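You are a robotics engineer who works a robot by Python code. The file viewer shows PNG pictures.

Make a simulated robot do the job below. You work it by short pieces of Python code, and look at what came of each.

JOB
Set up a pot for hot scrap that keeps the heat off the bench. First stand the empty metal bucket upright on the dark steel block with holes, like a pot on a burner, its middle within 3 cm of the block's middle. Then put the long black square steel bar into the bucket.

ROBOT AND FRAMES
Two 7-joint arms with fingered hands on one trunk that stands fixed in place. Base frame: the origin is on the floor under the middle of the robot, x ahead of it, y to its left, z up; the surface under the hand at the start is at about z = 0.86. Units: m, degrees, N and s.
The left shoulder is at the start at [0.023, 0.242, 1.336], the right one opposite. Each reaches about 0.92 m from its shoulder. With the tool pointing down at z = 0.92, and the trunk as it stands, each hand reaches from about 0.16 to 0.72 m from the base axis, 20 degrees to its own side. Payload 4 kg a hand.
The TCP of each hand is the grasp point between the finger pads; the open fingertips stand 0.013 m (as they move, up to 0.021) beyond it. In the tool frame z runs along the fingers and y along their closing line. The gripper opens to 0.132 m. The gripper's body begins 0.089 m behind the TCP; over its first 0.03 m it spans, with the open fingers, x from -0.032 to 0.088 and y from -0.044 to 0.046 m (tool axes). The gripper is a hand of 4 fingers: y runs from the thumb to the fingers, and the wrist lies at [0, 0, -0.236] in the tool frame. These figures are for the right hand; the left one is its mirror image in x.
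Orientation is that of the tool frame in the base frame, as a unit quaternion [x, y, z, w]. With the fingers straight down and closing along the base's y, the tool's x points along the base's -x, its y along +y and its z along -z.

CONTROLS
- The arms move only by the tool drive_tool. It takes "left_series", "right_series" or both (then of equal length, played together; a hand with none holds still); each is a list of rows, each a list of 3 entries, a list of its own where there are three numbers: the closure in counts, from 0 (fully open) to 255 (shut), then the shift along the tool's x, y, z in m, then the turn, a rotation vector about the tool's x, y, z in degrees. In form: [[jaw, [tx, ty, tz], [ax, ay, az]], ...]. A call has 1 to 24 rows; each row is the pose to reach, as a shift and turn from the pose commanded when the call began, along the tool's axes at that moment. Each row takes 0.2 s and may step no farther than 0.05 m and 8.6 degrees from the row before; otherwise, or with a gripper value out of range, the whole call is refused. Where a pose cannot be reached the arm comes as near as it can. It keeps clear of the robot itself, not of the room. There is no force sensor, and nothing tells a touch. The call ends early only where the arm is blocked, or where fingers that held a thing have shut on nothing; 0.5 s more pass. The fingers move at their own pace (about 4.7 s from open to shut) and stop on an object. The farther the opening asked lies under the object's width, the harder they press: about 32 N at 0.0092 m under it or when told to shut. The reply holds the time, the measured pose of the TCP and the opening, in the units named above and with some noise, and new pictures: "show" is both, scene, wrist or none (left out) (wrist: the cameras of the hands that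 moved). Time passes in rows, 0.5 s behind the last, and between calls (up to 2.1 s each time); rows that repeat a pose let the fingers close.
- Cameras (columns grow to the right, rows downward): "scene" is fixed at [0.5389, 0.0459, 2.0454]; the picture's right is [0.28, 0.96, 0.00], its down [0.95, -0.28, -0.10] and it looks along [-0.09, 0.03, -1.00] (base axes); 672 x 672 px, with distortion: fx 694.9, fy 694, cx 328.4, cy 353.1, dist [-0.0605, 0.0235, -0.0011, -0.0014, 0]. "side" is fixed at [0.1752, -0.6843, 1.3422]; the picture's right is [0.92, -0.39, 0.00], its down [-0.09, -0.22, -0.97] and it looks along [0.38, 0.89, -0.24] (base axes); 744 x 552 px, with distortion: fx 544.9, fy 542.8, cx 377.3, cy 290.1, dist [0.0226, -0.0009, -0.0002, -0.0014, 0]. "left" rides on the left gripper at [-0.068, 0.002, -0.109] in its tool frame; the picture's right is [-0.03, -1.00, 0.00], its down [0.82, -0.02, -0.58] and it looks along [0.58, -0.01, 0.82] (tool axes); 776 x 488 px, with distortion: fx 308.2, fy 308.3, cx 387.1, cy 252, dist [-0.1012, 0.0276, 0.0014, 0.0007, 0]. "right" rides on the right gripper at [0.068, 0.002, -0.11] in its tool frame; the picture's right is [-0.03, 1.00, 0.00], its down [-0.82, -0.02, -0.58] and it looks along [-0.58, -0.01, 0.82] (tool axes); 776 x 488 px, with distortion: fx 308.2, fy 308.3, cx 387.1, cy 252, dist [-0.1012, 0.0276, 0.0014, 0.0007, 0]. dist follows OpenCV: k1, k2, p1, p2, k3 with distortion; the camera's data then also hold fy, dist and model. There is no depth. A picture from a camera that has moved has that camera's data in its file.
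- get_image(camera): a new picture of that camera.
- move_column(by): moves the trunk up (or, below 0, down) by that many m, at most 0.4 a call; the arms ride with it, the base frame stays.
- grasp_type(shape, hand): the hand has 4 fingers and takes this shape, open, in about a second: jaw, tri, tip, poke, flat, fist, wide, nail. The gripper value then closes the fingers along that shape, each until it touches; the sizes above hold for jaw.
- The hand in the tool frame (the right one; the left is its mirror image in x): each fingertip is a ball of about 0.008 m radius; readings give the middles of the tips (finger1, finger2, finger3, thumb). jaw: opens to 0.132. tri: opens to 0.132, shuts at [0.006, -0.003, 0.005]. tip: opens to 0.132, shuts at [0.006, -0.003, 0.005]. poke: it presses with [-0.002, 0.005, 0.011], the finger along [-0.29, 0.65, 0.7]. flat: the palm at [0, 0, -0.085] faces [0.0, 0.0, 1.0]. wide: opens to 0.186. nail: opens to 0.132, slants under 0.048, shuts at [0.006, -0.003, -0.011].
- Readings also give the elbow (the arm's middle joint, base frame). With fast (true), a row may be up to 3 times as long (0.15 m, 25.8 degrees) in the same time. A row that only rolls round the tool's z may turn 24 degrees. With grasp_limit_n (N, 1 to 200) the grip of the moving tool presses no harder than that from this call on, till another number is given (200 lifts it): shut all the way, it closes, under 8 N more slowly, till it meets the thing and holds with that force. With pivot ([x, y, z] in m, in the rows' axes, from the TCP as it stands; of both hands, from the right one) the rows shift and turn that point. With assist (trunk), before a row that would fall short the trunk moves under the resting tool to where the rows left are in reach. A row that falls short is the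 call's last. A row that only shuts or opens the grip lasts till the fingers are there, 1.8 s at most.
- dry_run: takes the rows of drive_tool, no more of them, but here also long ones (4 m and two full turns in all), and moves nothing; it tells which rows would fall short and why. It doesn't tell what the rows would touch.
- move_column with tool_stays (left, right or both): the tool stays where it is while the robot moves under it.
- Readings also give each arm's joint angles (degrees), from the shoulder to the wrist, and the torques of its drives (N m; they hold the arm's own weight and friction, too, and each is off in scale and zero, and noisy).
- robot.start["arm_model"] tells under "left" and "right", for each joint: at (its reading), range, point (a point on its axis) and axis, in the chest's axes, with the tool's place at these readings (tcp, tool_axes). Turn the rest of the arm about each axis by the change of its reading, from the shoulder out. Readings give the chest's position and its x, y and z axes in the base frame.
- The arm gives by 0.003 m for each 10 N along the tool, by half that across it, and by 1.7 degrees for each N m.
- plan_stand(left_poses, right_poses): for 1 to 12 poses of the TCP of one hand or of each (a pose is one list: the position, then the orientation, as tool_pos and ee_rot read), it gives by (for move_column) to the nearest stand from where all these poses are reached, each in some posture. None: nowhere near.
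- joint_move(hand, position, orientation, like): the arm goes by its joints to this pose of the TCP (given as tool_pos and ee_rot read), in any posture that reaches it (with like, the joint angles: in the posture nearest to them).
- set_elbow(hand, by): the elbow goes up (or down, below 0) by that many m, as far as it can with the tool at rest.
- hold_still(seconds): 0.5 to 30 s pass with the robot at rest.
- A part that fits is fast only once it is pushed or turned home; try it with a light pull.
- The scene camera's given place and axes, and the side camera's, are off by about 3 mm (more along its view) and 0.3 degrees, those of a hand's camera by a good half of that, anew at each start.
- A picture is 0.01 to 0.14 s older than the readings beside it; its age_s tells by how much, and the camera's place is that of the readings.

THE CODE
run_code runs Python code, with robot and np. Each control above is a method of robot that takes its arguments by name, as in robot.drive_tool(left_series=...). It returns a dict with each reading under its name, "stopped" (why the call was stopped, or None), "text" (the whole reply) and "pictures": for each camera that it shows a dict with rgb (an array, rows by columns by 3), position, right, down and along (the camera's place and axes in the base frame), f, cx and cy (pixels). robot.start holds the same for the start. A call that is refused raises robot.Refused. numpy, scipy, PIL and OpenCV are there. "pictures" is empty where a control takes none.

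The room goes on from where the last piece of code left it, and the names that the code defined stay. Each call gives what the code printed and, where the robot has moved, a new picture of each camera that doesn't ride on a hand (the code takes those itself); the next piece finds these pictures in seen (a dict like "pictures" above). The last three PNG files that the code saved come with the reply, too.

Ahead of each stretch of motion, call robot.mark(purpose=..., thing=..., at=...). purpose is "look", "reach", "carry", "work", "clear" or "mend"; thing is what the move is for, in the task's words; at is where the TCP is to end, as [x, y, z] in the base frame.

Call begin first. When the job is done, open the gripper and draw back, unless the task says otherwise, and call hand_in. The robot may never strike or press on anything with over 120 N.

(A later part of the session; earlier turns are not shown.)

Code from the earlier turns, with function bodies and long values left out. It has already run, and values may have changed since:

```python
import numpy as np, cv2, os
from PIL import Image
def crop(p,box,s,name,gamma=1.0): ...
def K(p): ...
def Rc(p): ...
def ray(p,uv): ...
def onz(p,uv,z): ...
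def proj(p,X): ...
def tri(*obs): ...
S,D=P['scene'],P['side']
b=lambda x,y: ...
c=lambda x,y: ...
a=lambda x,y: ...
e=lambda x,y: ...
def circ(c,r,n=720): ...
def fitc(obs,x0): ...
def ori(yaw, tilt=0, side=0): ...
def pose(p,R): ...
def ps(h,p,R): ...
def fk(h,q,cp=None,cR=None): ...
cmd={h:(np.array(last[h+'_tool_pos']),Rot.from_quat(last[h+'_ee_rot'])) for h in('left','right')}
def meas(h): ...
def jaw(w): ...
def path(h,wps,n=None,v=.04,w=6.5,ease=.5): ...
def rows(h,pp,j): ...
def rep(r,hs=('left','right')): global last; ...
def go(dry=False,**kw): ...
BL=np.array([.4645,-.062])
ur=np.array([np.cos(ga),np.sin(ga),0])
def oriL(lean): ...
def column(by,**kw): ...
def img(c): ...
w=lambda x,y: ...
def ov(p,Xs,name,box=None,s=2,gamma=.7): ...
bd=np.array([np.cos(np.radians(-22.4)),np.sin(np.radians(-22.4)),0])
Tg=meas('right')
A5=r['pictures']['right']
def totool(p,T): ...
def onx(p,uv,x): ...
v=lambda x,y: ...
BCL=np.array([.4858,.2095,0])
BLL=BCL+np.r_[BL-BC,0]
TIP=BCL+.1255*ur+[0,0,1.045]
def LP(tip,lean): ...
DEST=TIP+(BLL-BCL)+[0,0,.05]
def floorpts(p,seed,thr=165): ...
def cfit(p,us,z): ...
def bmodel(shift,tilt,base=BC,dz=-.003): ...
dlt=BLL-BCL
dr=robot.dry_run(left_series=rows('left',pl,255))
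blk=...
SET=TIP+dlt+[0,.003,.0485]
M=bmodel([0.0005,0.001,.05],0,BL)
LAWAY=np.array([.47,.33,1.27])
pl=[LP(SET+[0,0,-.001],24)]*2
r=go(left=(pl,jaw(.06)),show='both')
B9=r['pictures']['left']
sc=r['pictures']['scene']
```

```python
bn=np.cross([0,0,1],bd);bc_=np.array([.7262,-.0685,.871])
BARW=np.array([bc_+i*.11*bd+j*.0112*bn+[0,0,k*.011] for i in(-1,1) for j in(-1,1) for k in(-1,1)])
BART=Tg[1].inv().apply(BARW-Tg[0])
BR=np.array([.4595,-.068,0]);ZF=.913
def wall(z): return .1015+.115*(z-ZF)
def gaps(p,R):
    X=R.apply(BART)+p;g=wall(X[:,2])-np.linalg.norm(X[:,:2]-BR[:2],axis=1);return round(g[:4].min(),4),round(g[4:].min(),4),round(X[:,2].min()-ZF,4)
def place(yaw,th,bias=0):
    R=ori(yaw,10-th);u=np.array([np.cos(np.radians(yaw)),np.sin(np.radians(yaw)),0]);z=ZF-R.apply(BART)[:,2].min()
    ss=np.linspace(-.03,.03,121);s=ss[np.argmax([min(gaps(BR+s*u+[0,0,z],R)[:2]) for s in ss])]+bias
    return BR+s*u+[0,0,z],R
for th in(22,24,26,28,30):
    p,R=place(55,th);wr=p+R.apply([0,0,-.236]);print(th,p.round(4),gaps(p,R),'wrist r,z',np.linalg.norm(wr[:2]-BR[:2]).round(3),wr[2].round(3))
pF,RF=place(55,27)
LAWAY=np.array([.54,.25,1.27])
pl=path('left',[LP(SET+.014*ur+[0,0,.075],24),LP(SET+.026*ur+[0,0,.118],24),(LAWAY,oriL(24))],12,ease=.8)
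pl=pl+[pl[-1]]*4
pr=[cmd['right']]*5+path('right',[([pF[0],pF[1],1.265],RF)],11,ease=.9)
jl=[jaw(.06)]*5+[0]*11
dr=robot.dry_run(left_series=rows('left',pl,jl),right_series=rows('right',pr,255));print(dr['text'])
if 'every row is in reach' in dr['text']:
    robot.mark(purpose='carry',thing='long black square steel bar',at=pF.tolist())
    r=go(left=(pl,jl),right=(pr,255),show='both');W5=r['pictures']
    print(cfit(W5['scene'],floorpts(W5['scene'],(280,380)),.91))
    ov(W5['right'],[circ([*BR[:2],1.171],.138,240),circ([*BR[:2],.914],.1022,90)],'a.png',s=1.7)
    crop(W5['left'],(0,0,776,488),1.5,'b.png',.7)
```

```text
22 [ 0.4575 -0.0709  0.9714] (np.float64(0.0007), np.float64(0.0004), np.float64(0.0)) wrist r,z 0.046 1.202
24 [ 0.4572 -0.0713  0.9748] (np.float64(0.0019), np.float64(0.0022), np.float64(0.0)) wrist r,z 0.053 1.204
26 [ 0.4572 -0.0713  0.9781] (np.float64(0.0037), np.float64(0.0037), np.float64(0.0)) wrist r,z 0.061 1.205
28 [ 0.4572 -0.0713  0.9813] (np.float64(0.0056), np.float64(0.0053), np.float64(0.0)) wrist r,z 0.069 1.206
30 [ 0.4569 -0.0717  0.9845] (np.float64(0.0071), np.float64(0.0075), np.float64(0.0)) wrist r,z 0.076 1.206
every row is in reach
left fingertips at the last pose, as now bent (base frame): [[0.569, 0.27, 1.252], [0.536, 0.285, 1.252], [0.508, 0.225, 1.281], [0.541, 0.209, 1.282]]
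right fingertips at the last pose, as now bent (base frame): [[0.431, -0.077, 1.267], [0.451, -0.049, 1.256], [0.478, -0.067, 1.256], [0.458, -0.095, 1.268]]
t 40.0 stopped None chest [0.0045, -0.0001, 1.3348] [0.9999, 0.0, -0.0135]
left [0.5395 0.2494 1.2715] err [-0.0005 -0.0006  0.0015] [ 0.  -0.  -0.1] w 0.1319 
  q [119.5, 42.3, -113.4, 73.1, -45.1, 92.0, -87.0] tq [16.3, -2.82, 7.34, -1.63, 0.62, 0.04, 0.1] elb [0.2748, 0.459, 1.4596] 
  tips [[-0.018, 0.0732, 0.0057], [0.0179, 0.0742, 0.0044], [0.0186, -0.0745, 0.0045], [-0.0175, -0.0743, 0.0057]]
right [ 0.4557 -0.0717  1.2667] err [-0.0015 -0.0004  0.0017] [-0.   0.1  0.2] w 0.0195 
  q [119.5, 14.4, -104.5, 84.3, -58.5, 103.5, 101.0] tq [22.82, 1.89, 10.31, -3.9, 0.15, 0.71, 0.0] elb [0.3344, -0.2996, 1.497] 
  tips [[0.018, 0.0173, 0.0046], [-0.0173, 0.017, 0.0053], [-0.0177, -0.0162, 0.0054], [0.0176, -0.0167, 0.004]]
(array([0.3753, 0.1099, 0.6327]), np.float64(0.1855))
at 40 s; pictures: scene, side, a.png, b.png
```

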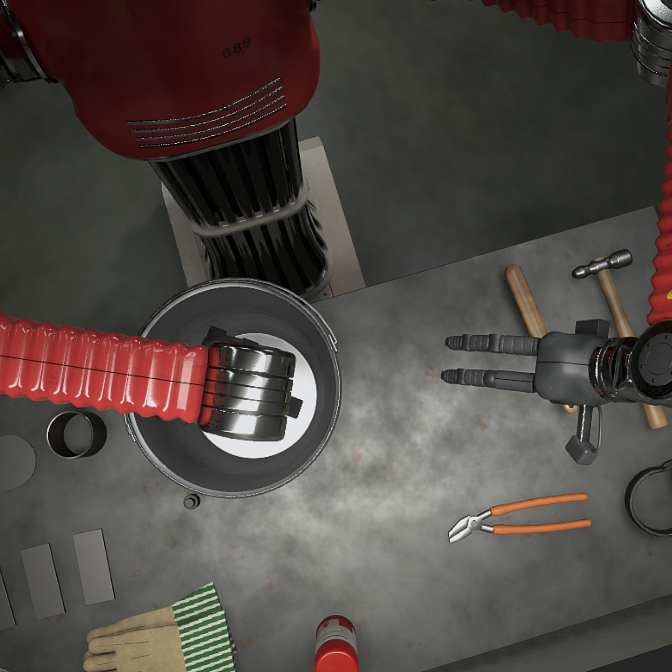

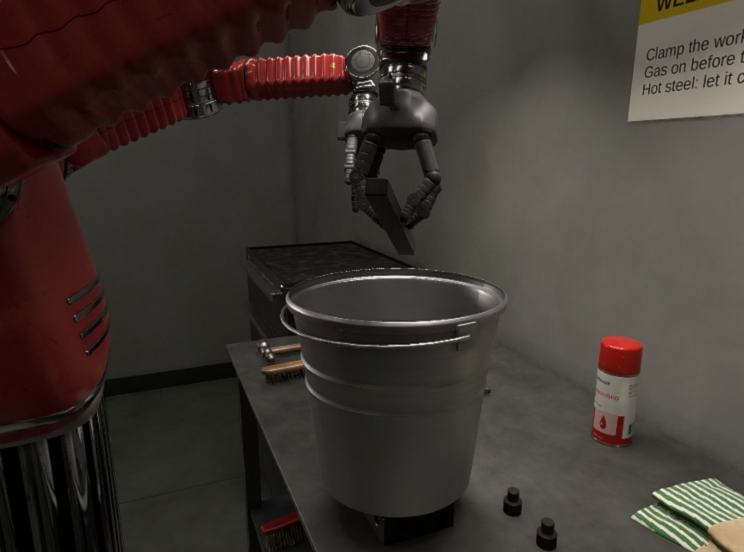

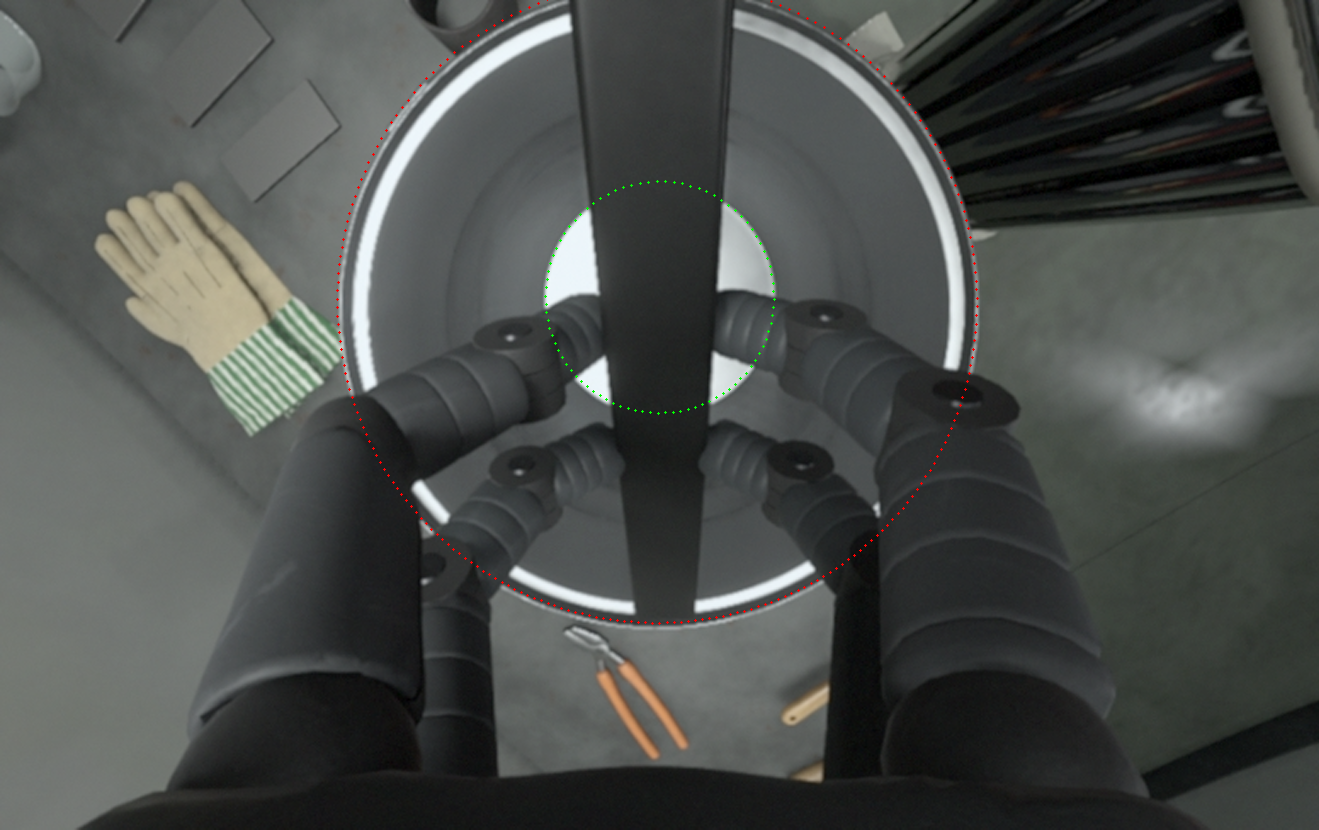

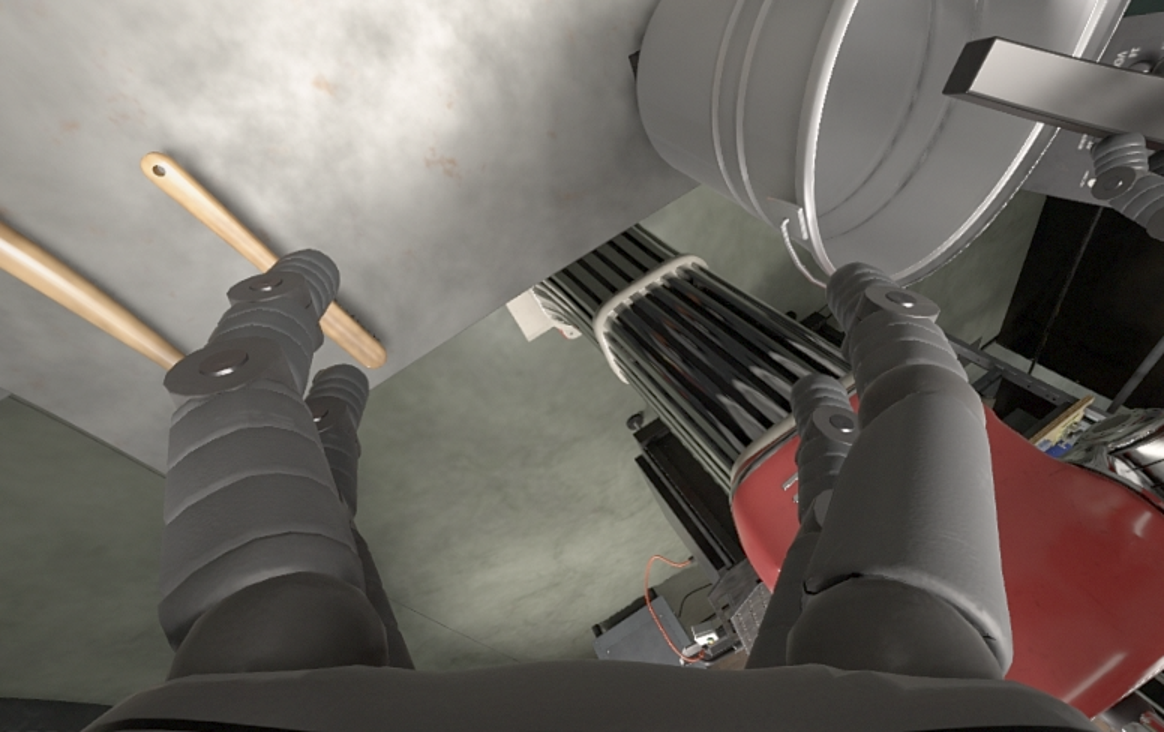

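```python
A6=W5['right']
rim6=[v(*u) for u in [(341,300),(400,118),(500,30),(800,16),(925,130),(976,300),(660,627),(560,608),(780,603),(352,385),(970,360)]]
print(cfit(A6,rim6,1.171))
BR=np.r_[cfit(A6,rim6,1.171)[0][:2],0]
pF,RF=place(55,27);print(pF,gaps(pF,RF))
pr=path('right',[(pF+[.001,0,.045],RF)],10,ease=.9)
dr=robot.dry_run(right_series=rows('right',pr+[(pF,RF)],255));print(dr['text'])
if 'every row is in reach' in dr['text']:
    robot.mark(purpose='carry',thing='long black square steel bar',at=pF.tolist())
    r=go(right=(pr,255),show='wrist');A7=r['pictures']['right']
    p,R=meas('right');print(gaps(p,R))
    ov(A7,[R.apply(BART)+p,circ([*BR[:2],.913],.1022,180)],'a.png',s=1.7)
    crop(img('left'),(0,0,776,488),1.5,'b.png',.7)
```

```text
(array([ 0.4599, -0.0659,  0.1377]), np.float64(0.0014))
[ 0.45760569 -0.06917661  0.97970224] (np.float64(0.0046), np.float64(0.0045), np.float64(0.0))
every row is in reach
right fingertips at the last pose, as now bent (base frame): [[0.431, -0.075, 0.981], [0.451, -0.047, 0.971], [0.478, -0.066, 0.971], [0.459, -0.094, 0.982]]
t 42.6 stopped None chest [0.005, -0.0001, 1.3335] [0.9999, 0.0, -0.0139]
right [ 0.4576 -0.0703  1.0254] err [-0.001  -0.0011  0.0007] [0.1 0.  0.1] w 0.0195 
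  q [100.3, 12.1, -116.5, 88.5, -74.2, 82.5, 105.7] tq [23.92, 0.89, 11.27, -2.21, 0.35, 0.83, -0.04] elb [0.3731, -0.2912, 1.3803] 
  tips [[0.018, 0.0173, 0.0046], [-0.0173, 0.017, 0.0053], [-0.0177, -0.0162, 0.0054], [0.0176, -0.0167, 0.004]]
(np.float64(0.009), np.float64(0.0107), np.float64(0.0456))
at 43 s; pictures: scene, side, a.png, b.png
```

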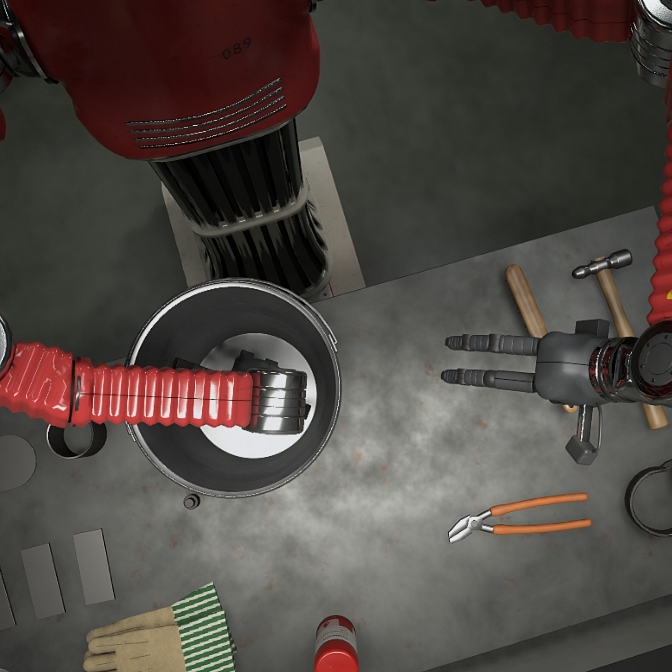

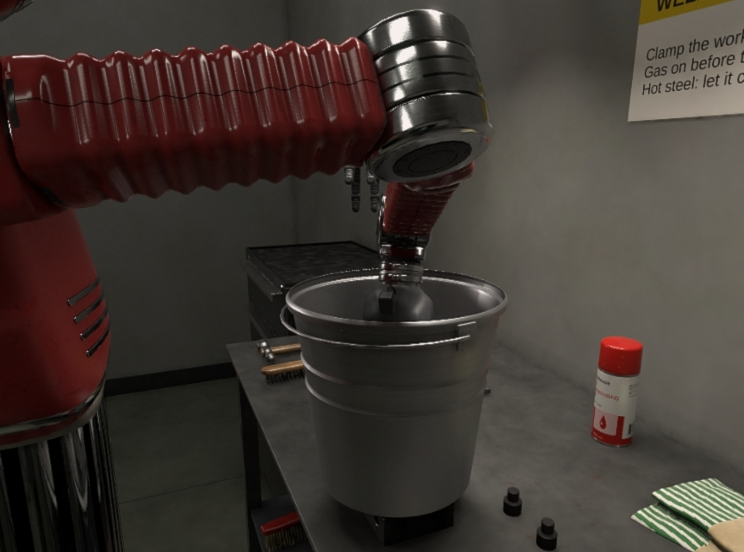

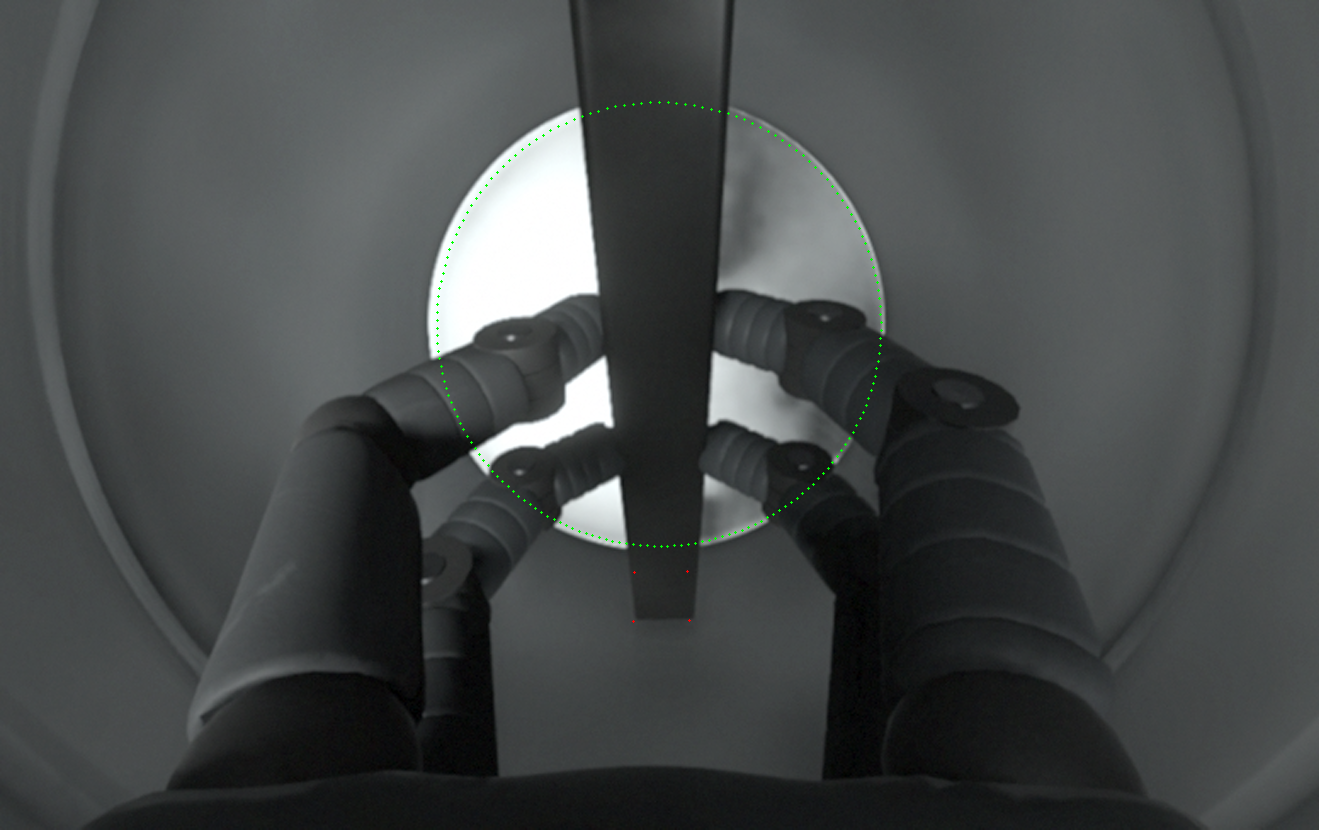

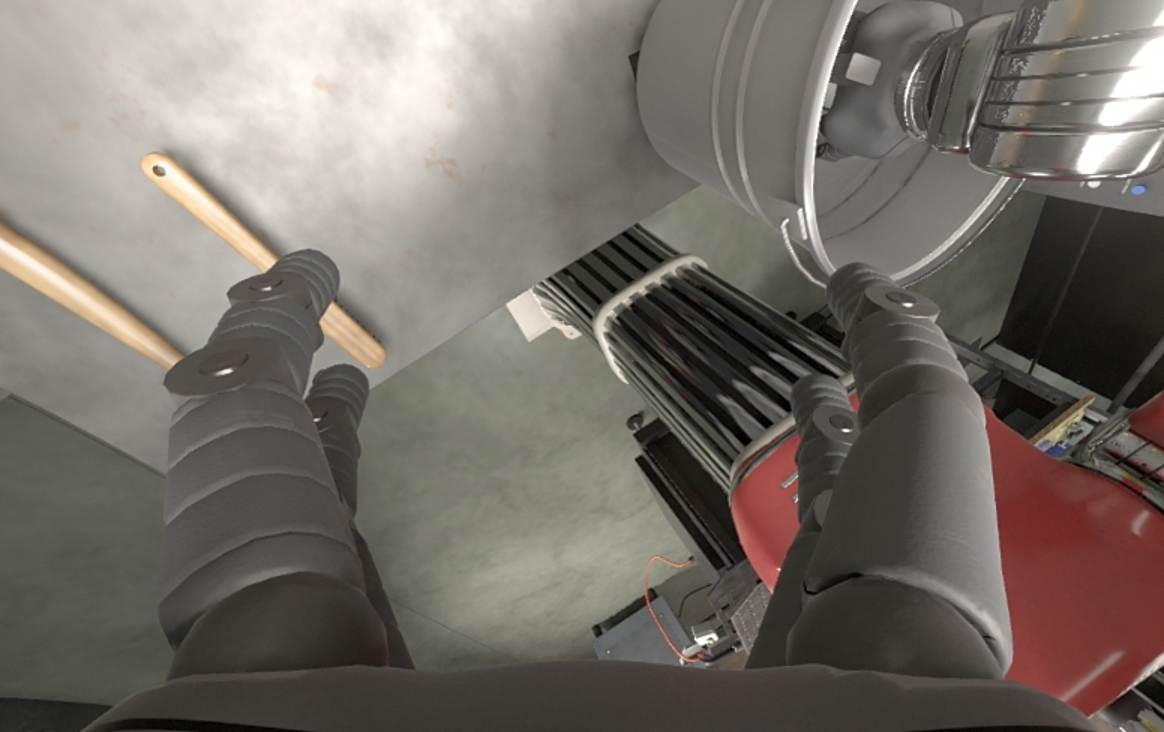

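```python
def edgepts(p,c0,r0,z,angs):
    g=p['rgb'].mean(2).astype(np.float32);out=[]
    for t in np.radians(angs):
        rr=np.linspace(r0-.007,r0+.010,69);X=np.c_[c0[0]+rr*np.cos(t),c0[1]+rr*np.sin(t),np.full(69,z)];uv=proj(p,X).astype(np.float32)
        val=cv2.remap(g,uv[None,:,0],uv[None,:,1],cv2.INTER_LINEAR)[0]
        if val[:8].min()<110 or val[-5:].max()>90: continue
        th=(val.max()+val[-1])/2;i=np.where(val>th)[0][-1];out.append(uv[i].astype(float))
    return out
e6=edgepts(A6,BR,.1022,.914,np.arange(0,360,4));e7=edgepts(A7,BR,.1022,.917,np.arange(0,360,4));print(len(e6),len(e7))
print(fitc([(A6,e6),(A7,e7)],[.46,-.067,.915,.102]))
for z in(.912,.915,.918): print(z,cfit(A7,e7,z),cfit(A6,e6,z))
eS=edgepts(S,[.4884,.2201],.1018,.86,np.arange(0,360,6));print(cfit(S,eS,.86))
print(fitc([(A6,rim6)],[.46,-.067,1.17,.138])[0])
```

```text
36 29
(array([ 0.4599, -0.067 ,  0.9202,  0.102 ]), array([ 0.2,  0.4,  0.4,  0.5,  0.5,  0.5,  0.6,  0.5,  0.5,  0.5,  0.5,
        0.5,  0.2, -0. , -0.1, -0.1, -0.1, -0.1, -0.2, -0.4, -0.2, -0.3,
       -0.3, -0.5, -0.7, -0.7, -0.7, -0.6, -0.6, -0.6, -0.4, -0.6, -0.4,
       -0.4, -0.2, -0.2, -0.2, -0.4, -0.4, -0.6, -0.5, -0. , -0.1, -0.2,
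       -0.2,  0.1,  0.4,  0.4,  0.3,  0.3,  0.2,  0.2,  0.2,  0.2,  0.2,
        0.1,  0.5,  0.1,  0.2,  0.2,  0.2,  0.5, -0.1, -0.6, -0.3]))
0.912 (array([ 0.4607, -0.0663,  0.1054]), np.float64(0.0004)) (array([ 0.4607, -0.0654,  0.1037]), np.float64(0.0003))
0.915 (array([ 0.4603, -0.0667,  0.1041]), np.float64(0.0004)) (array([ 0.4606, -0.0656,  0.1031]), np.float64(0.0003))
0.918 (array([ 0.46  , -0.067 ,  0.1028]), np.float64(0.0004)) (array([ 0.4604, -0.0658,  0.1024]), np.float64(0.0003))
(array([0.4883, 0.2204, 0.1022]), np.float64(0.0006))
[  5.9895   6.4649 -46.221   29.8194]
at 43 s; pictures: none, as the robot has not moved
```

```python
ZF=.918;BR=np.array([.460,-.067,0])
def wall(z): return .102+.115*(z-ZF)
pF,RF=place(55,25,-.001);print(pF,gaps(pF,RF))
pC=pF+[.001,.001,-.0012]
pr=path('right',[(pC,RF)],7,ease=1)
robot.mark(purpose='carry',thing='long black square steel bar',at=pF.tolist())
r=go(right=(pr,255),show='wrist');A8=r['pictures']['right']
p,R=meas('right');print(gaps(p,R))
ov(A8,[R.apply(BART)+p,circ([*BR[:2],ZF],.1022,180)],'a.png',s=1.7)
e8=edgepts(A8,BR,.1022,.918,np.arange(0,360,4));print(len(e8));print(fitc([(A6,e6),(A7,e7),(A8,e8)],[.46,-.067,.915,.102])[0],cfit(A8,e8,.918))
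crop(img('left'),(0,0,776,488),1.5,'b.png',.7)
```

```text
[ 0.45713212 -0.07109576  0.98142683] (np.float64(0.0022), np.float64(0.0044), np.float64(0.0))
t 44.3 stopped None chest [0.0053, 0.0001, 1.3335] [0.9999, 0.0, -0.0141]
right [ 0.4567 -0.0699  0.981 ] err [-0.0014  0.0002  0.0008] [0.  0.3 0.2] w 0.0195 
  q [96.3, 12.2, -118.4, 88.0, -78.1, 77.9, 106.3] tq [23.44, -0.1, 10.39, -1.27, 0.28, 0.87, -0.08] elb [0.3703, -0.2898, 1.3541] 
  tips [[0.018, 0.0173, 0.0046], [-0.0173, 0.017, 0.0053], [-0.0177, -0.0162, 0.0054], [0.018, -0.0149, 0.0044]]
(np.float64(0.003), np.float64(0.0037), np.float64(-0.001))
28
[ 0.4599 -0.067   0.9217  0.1015] (array([ 0.4613, -0.0669,  0.103 ]), np.float64(0.0002))
at 44 s; pictures: scene, side, a.png, b.png
```

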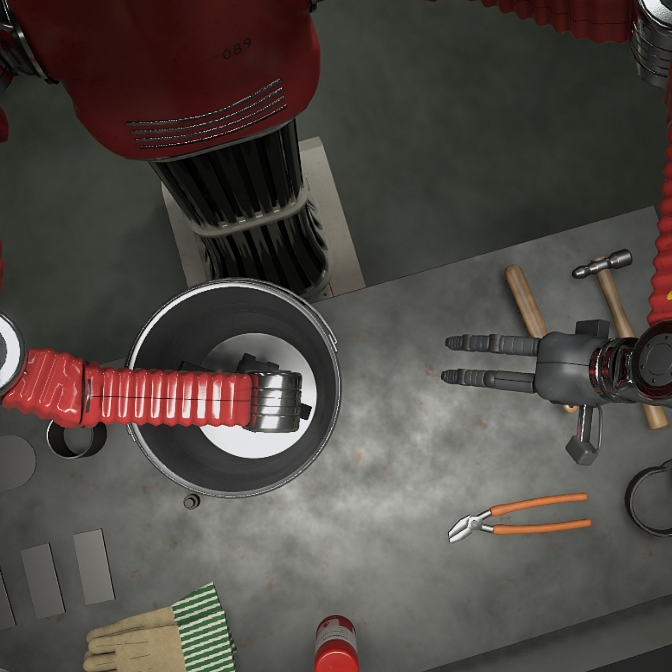

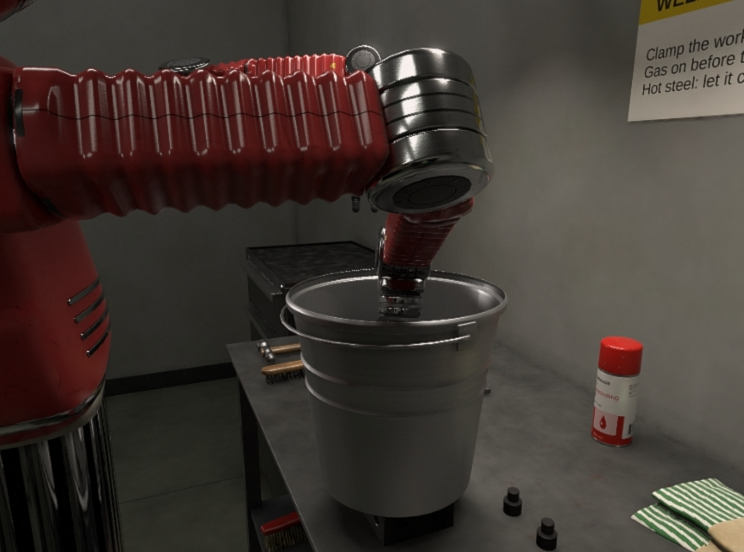

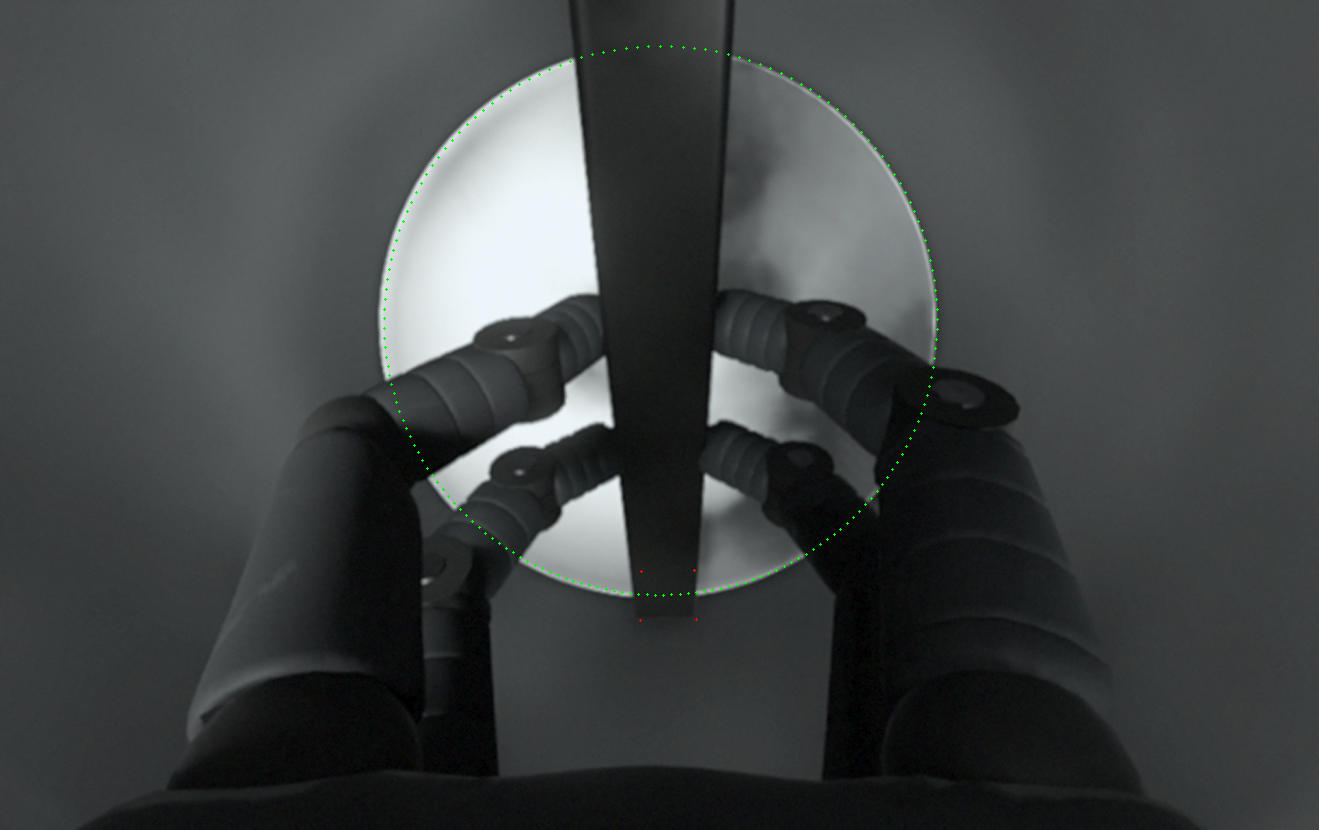

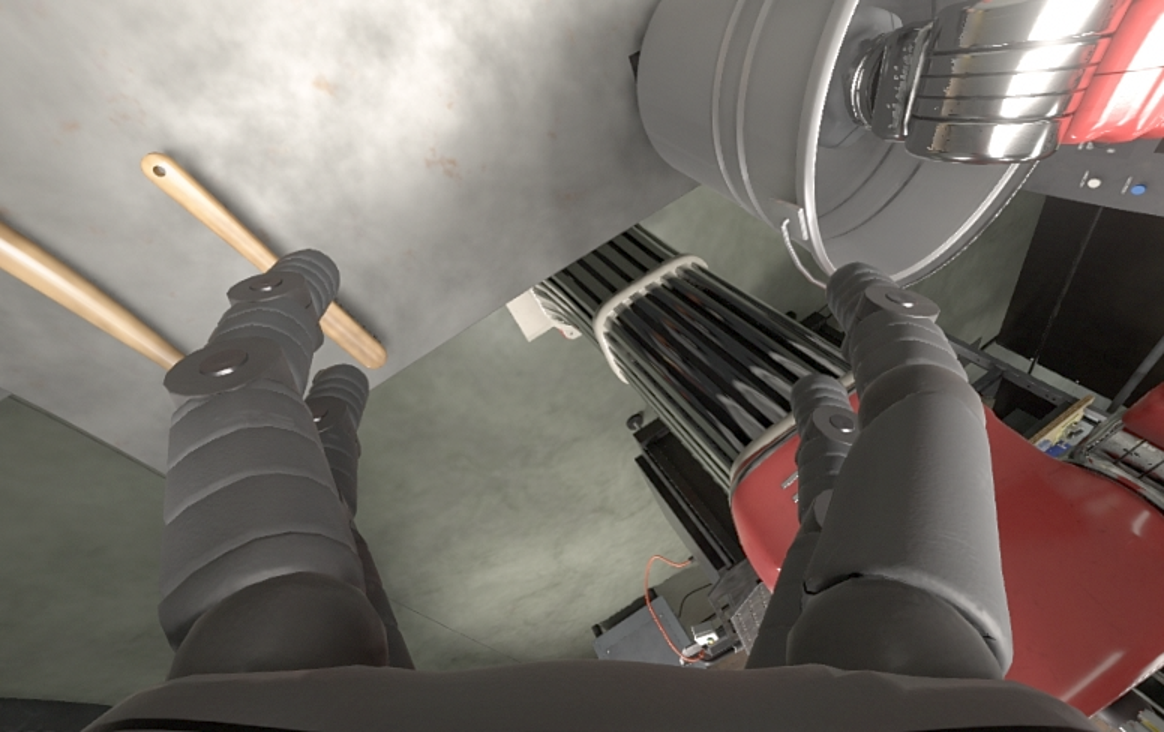

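```python
for n,p_ in (('A5',A5),('A7',A7),('A8',A8)):
    g=p_['rgb'].mean(2)[355:372,380:402].mean(1);d=np.abs(np.diff(g));i=d.argmax();print(n,355+.5+(d[i-2:i+3]*np.arange(i-2,i+3)).sum()/d[i-2:i+3].sum())
def shift(p0,p1,box):
    a0=p0['rgb'].mean(2)[box[1]:box[3],box[0]:box[2]].astype(np.float32);a1=p1['rgb'].mean(2)[box[1]:box[3],box[0]:box[2]].astype(np.float32)
    return cv2.findTransformECC(a0,a1,np.eye(2,3,dtype=np.float32),cv2.MOTION_TRANSLATION)[1][:,2].round(2)
print('rim shift px',shift(sc,seen['scene'],(290,290,345,355)),shift(W5['scene'],seen['scene'],(290,290,345,355)))
p,R=meas('right')
ov(seen['scene'],[R.apply(BART)+p+[.0042,.0063,-.004]],'a.png',(110,270,350,510),4,.45)
crop(A8,(320,280,460,400),8,'b.png',.6)
```

```text
A5 362.8239090350338
A7 363.7961373390558
A8 362.31984334203656
rim shift px [-0.29 -0.35] [-0.4   0.15]
at 44 s; pictures: a.png, b.png
```

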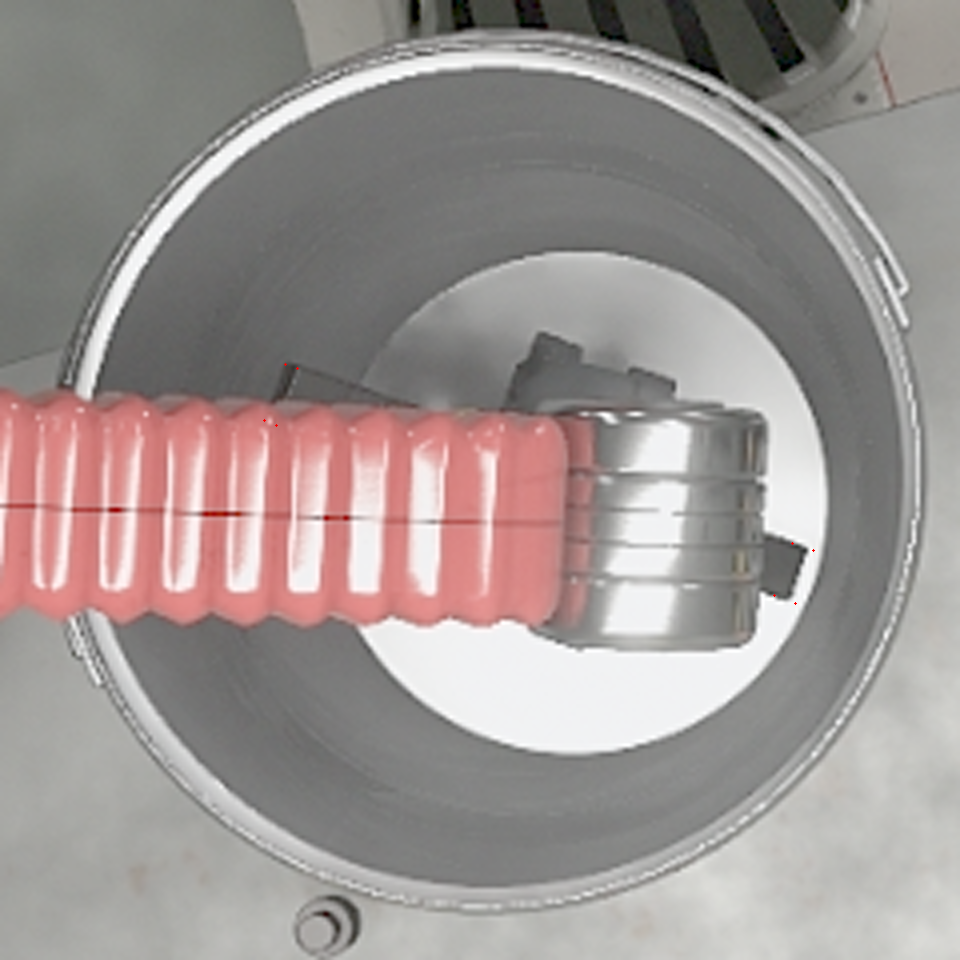

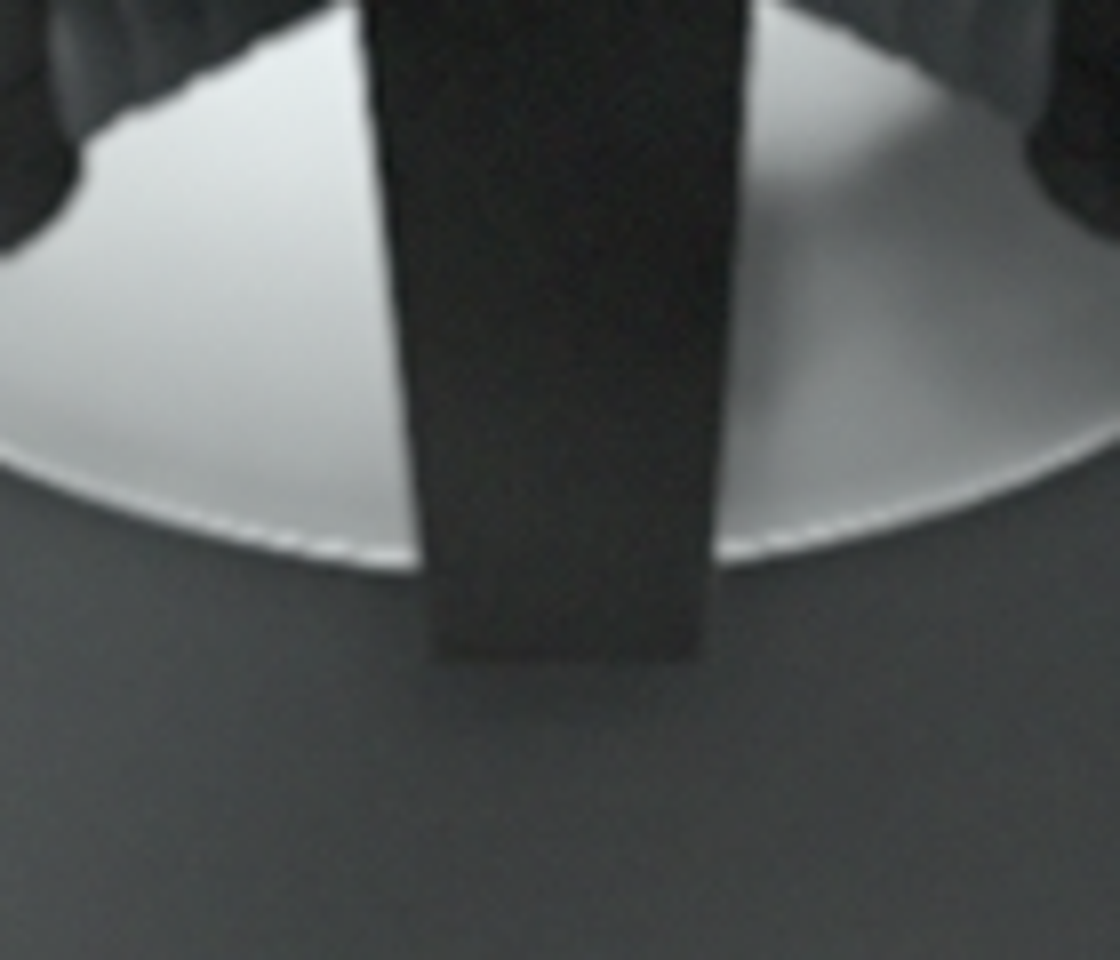

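```python
RAWAY=np.array([.47,-.31,1.29])
robot.mark(purpose='clear',thing='long black square steel bar',at=RAWAY.tolist())
r=go(right=([(pC+[.0003,.0005,-.001],RF)]*2,jaw(.055)),show='wrist');A9=r['pictures']['right']
p,R=meas('right')
ov(A9,[R.apply(BART)+p,circ([*BR[:2],ZF],.1022,180)],'a.png',s=1.7)
```

```text
t 45.2 stopped None chest [0.0046, 0.0, 1.3336] [0.9999, 0.0, -0.0135]
right [ 0.456  -0.0712  0.9801] err [-0.0024 -0.0016  0.0009] [-0.1  0.3  0.2] w 0.0253 
  q [96.2, 12.1, -118.4, 87.9, -78.2, 77.8, 106.3] tq [20.83, 0.47, 8.7, -1.2, 0.09, 0.26, -0.05] elb [0.3716, -0.291, 1.3547] 
  tips [[0.0176, 0.0199, 0.0054], [-0.0176, 0.0197, 0.0053], [-0.0183, -0.0188, 0.0051], [0.0185, -0.019, 0.0043]]
at 45 s; pictures: scene, side, a.png
```

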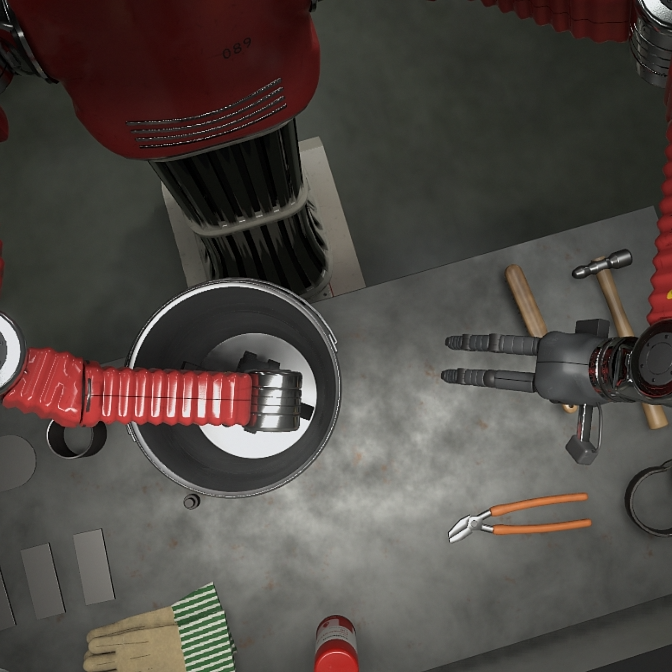

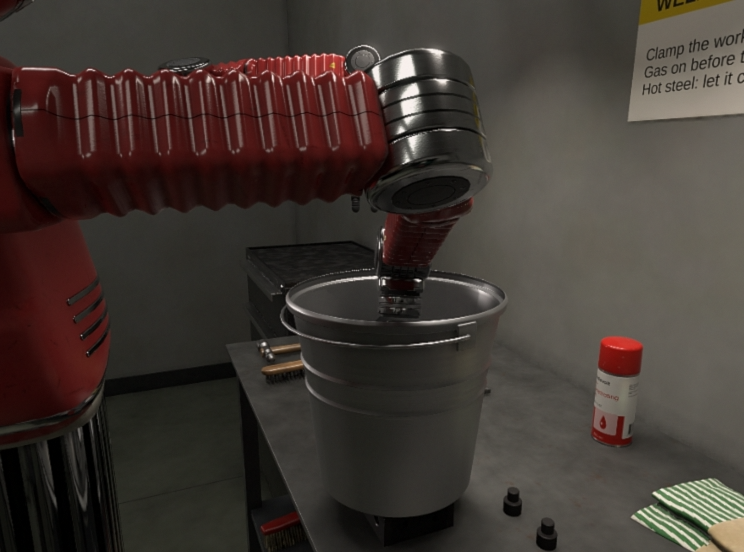

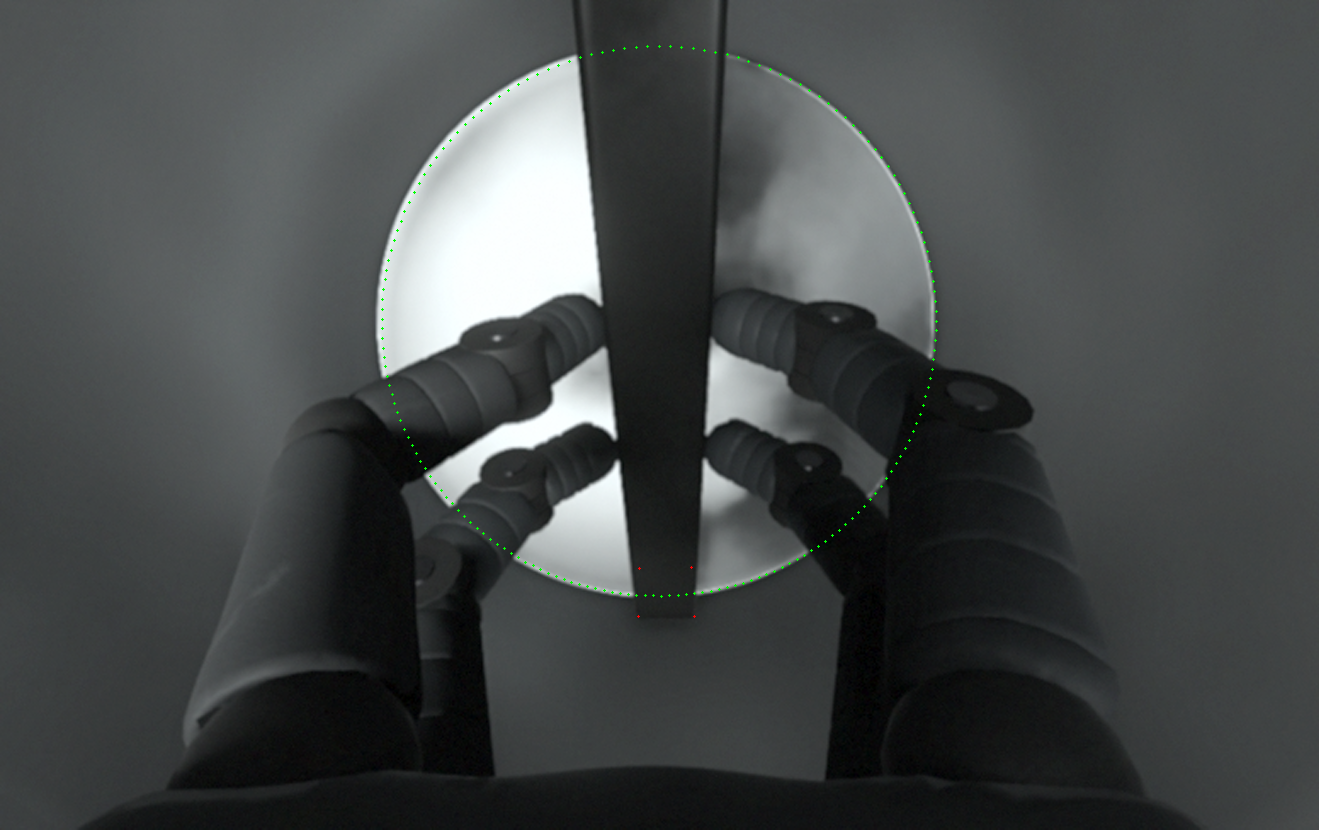

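```python
p0=cmd['right'][0]
pr=[cmd['right']]+path('right',[(p0+[0,0,.12],ori(55,-10)),(p0+[0,-.004,.245],ori(55,-5)),(p0+[.002,-.06,.295],ori(55,-2)),(RAWAY,ori(55,0))],19,ease=1)
js=[jaw(.06)]*8+[0]*12
dr=robot.dry_run(right_series=rows('right',pr,js));print(dr['text'])
if 'every row is in reach' in dr['text']:
    robot.mark(purpose='clear',thing='long black square steel bar',at=RAWAY.tolist())
    r=go(right=(pr,js),show='both');sc2=r['pictures']['scene'];sd2=img('side')
    eF=edgepts(sc2,BL,.1018,.913,np.arange(0,360,6));print(len(eF),cfit(sc2,eF,.913),BL)
    M=bmodel([0,0,.05],0,BL)
    blk0=blk-[0,0,.05]
    ov(sc2,M+[blk],'a.png',(110,250,400,520),3,.8);ov(sd2,M+[blk,blk0],'b.png',(270,240,530,552),3)
    print('block shift px',shift(D,sd2,(378,524,460,550)))
    Image.fromarray(np.clip(np.abs(sc2['rgb'].astype(int)-S['rgb'])*3,0,255).astype(np.uint8)).save('c.png')
```

```text
every row is in reach
right fingertips at the last pose, as now bent (base frame): [[0.431, -0.306, 1.286], [0.451, -0.276, 1.286], [0.505, -0.314, 1.286], [0.485, -0.344, 1.287]]
t 50.2 stopped None chest [0.0043, 0.0002, 1.3351] [0.9999, 0.0, -0.0132]
right [ 0.468  -0.3093  1.2927] err [-0.002   0.0007  0.0027] [-0.2  0.  -0.1] w 0.132 
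  q [124.1, 54.3, -103.4, 99.1, -68.7, 101.0, 79.5] tq [15.51, -5.35, 9.39, -2.4, -0.01, -0.04, -0.03] elb [0.2196, -0.5111, 1.4561] 
  tips [[0.0177, 0.0738, 0.0049], [-0.0181, 0.0735, 0.0058], [-0.0182, -0.0739, 0.0042], [0.0183, -0.0735, 0.0054]]
54 (array([ 0.4648, -0.0593,  0.1019]), np.float64(0.0005)) [ 0.4645 -0.062 ]
block shift px [2.18 2.06]
at 50 s; pictures: scene, side, a.png, b.png, c.png
```

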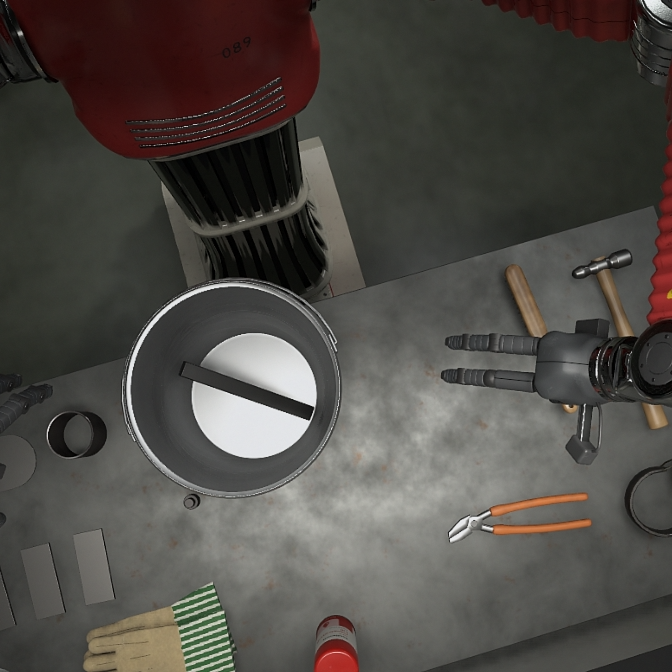

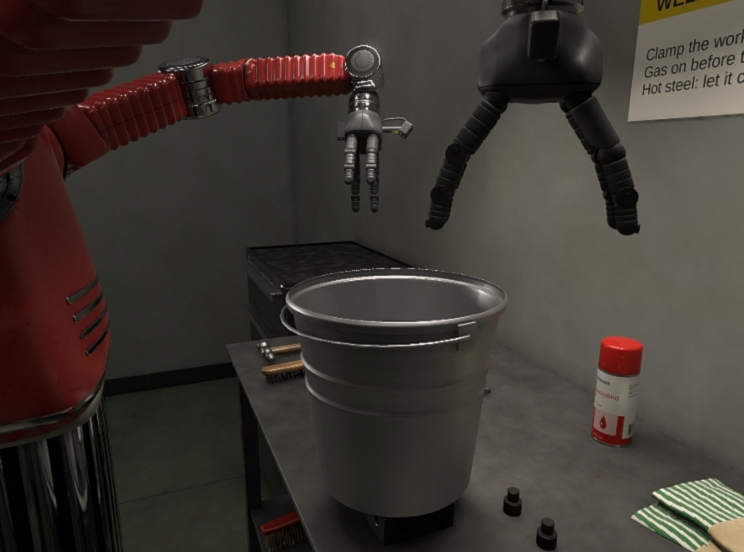

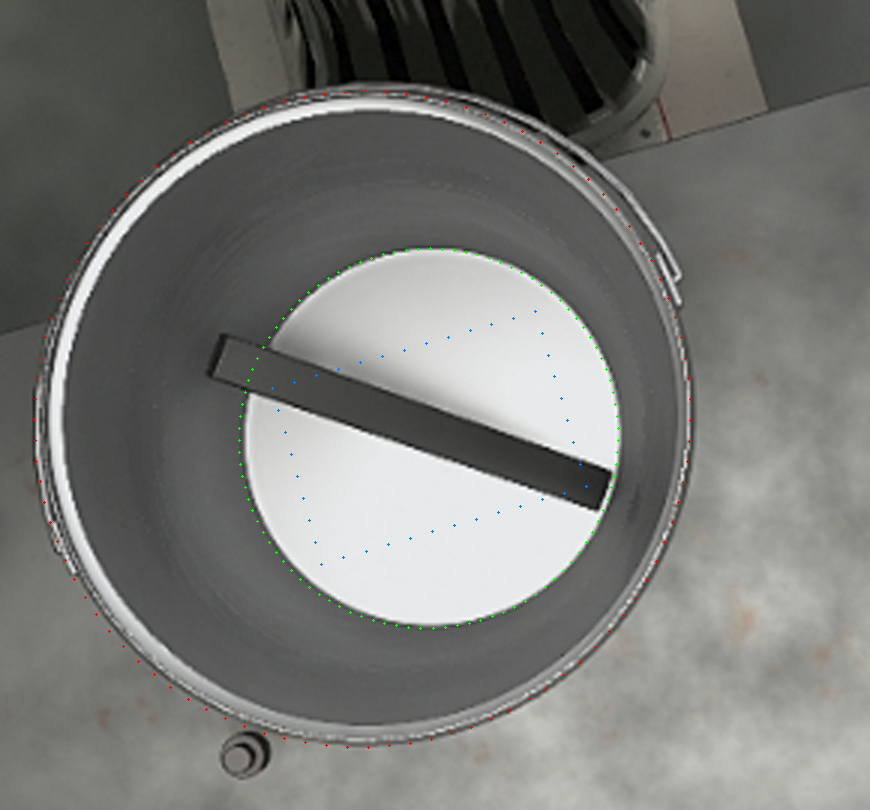

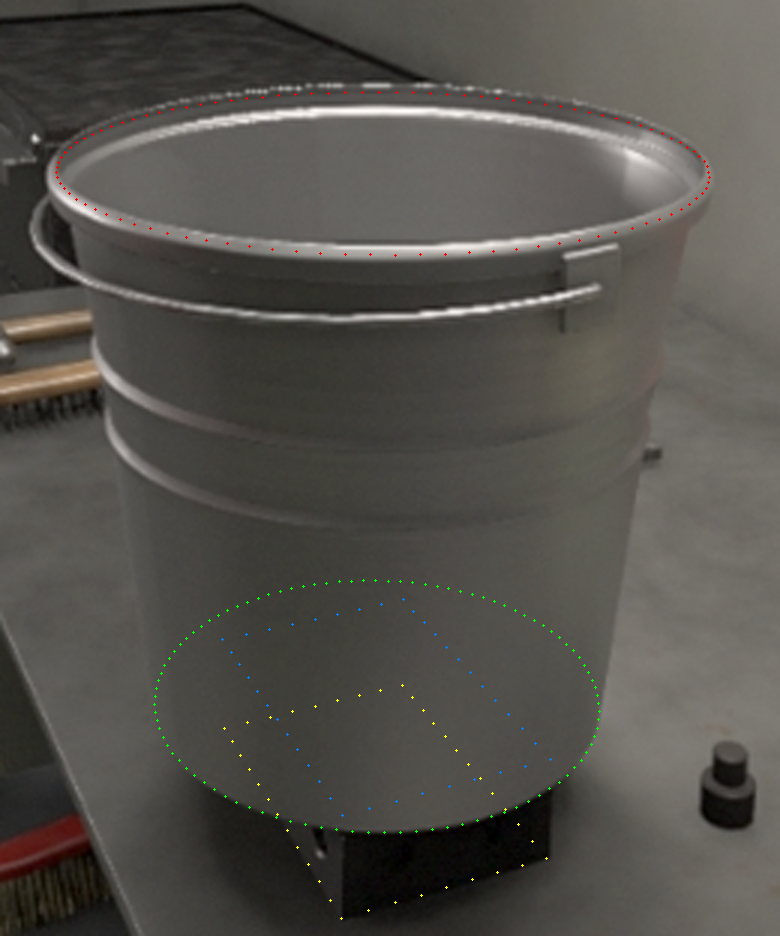

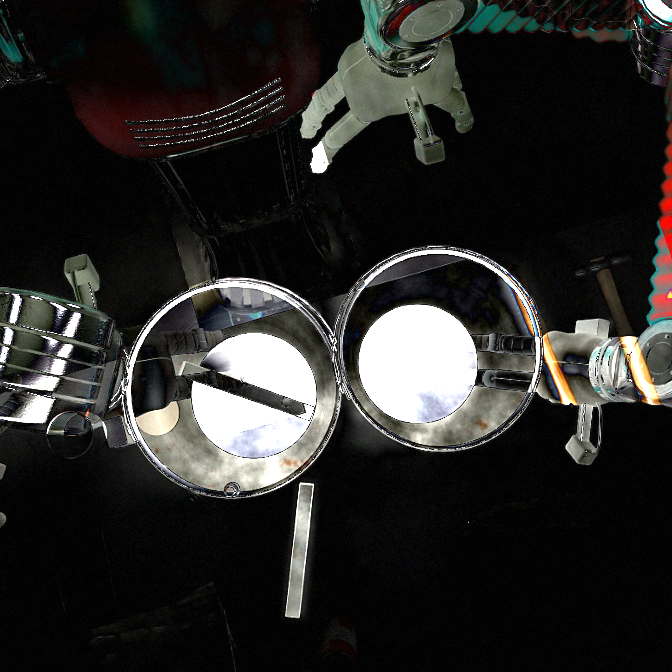

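Request:
hand_in()

```text
Handed in.
```

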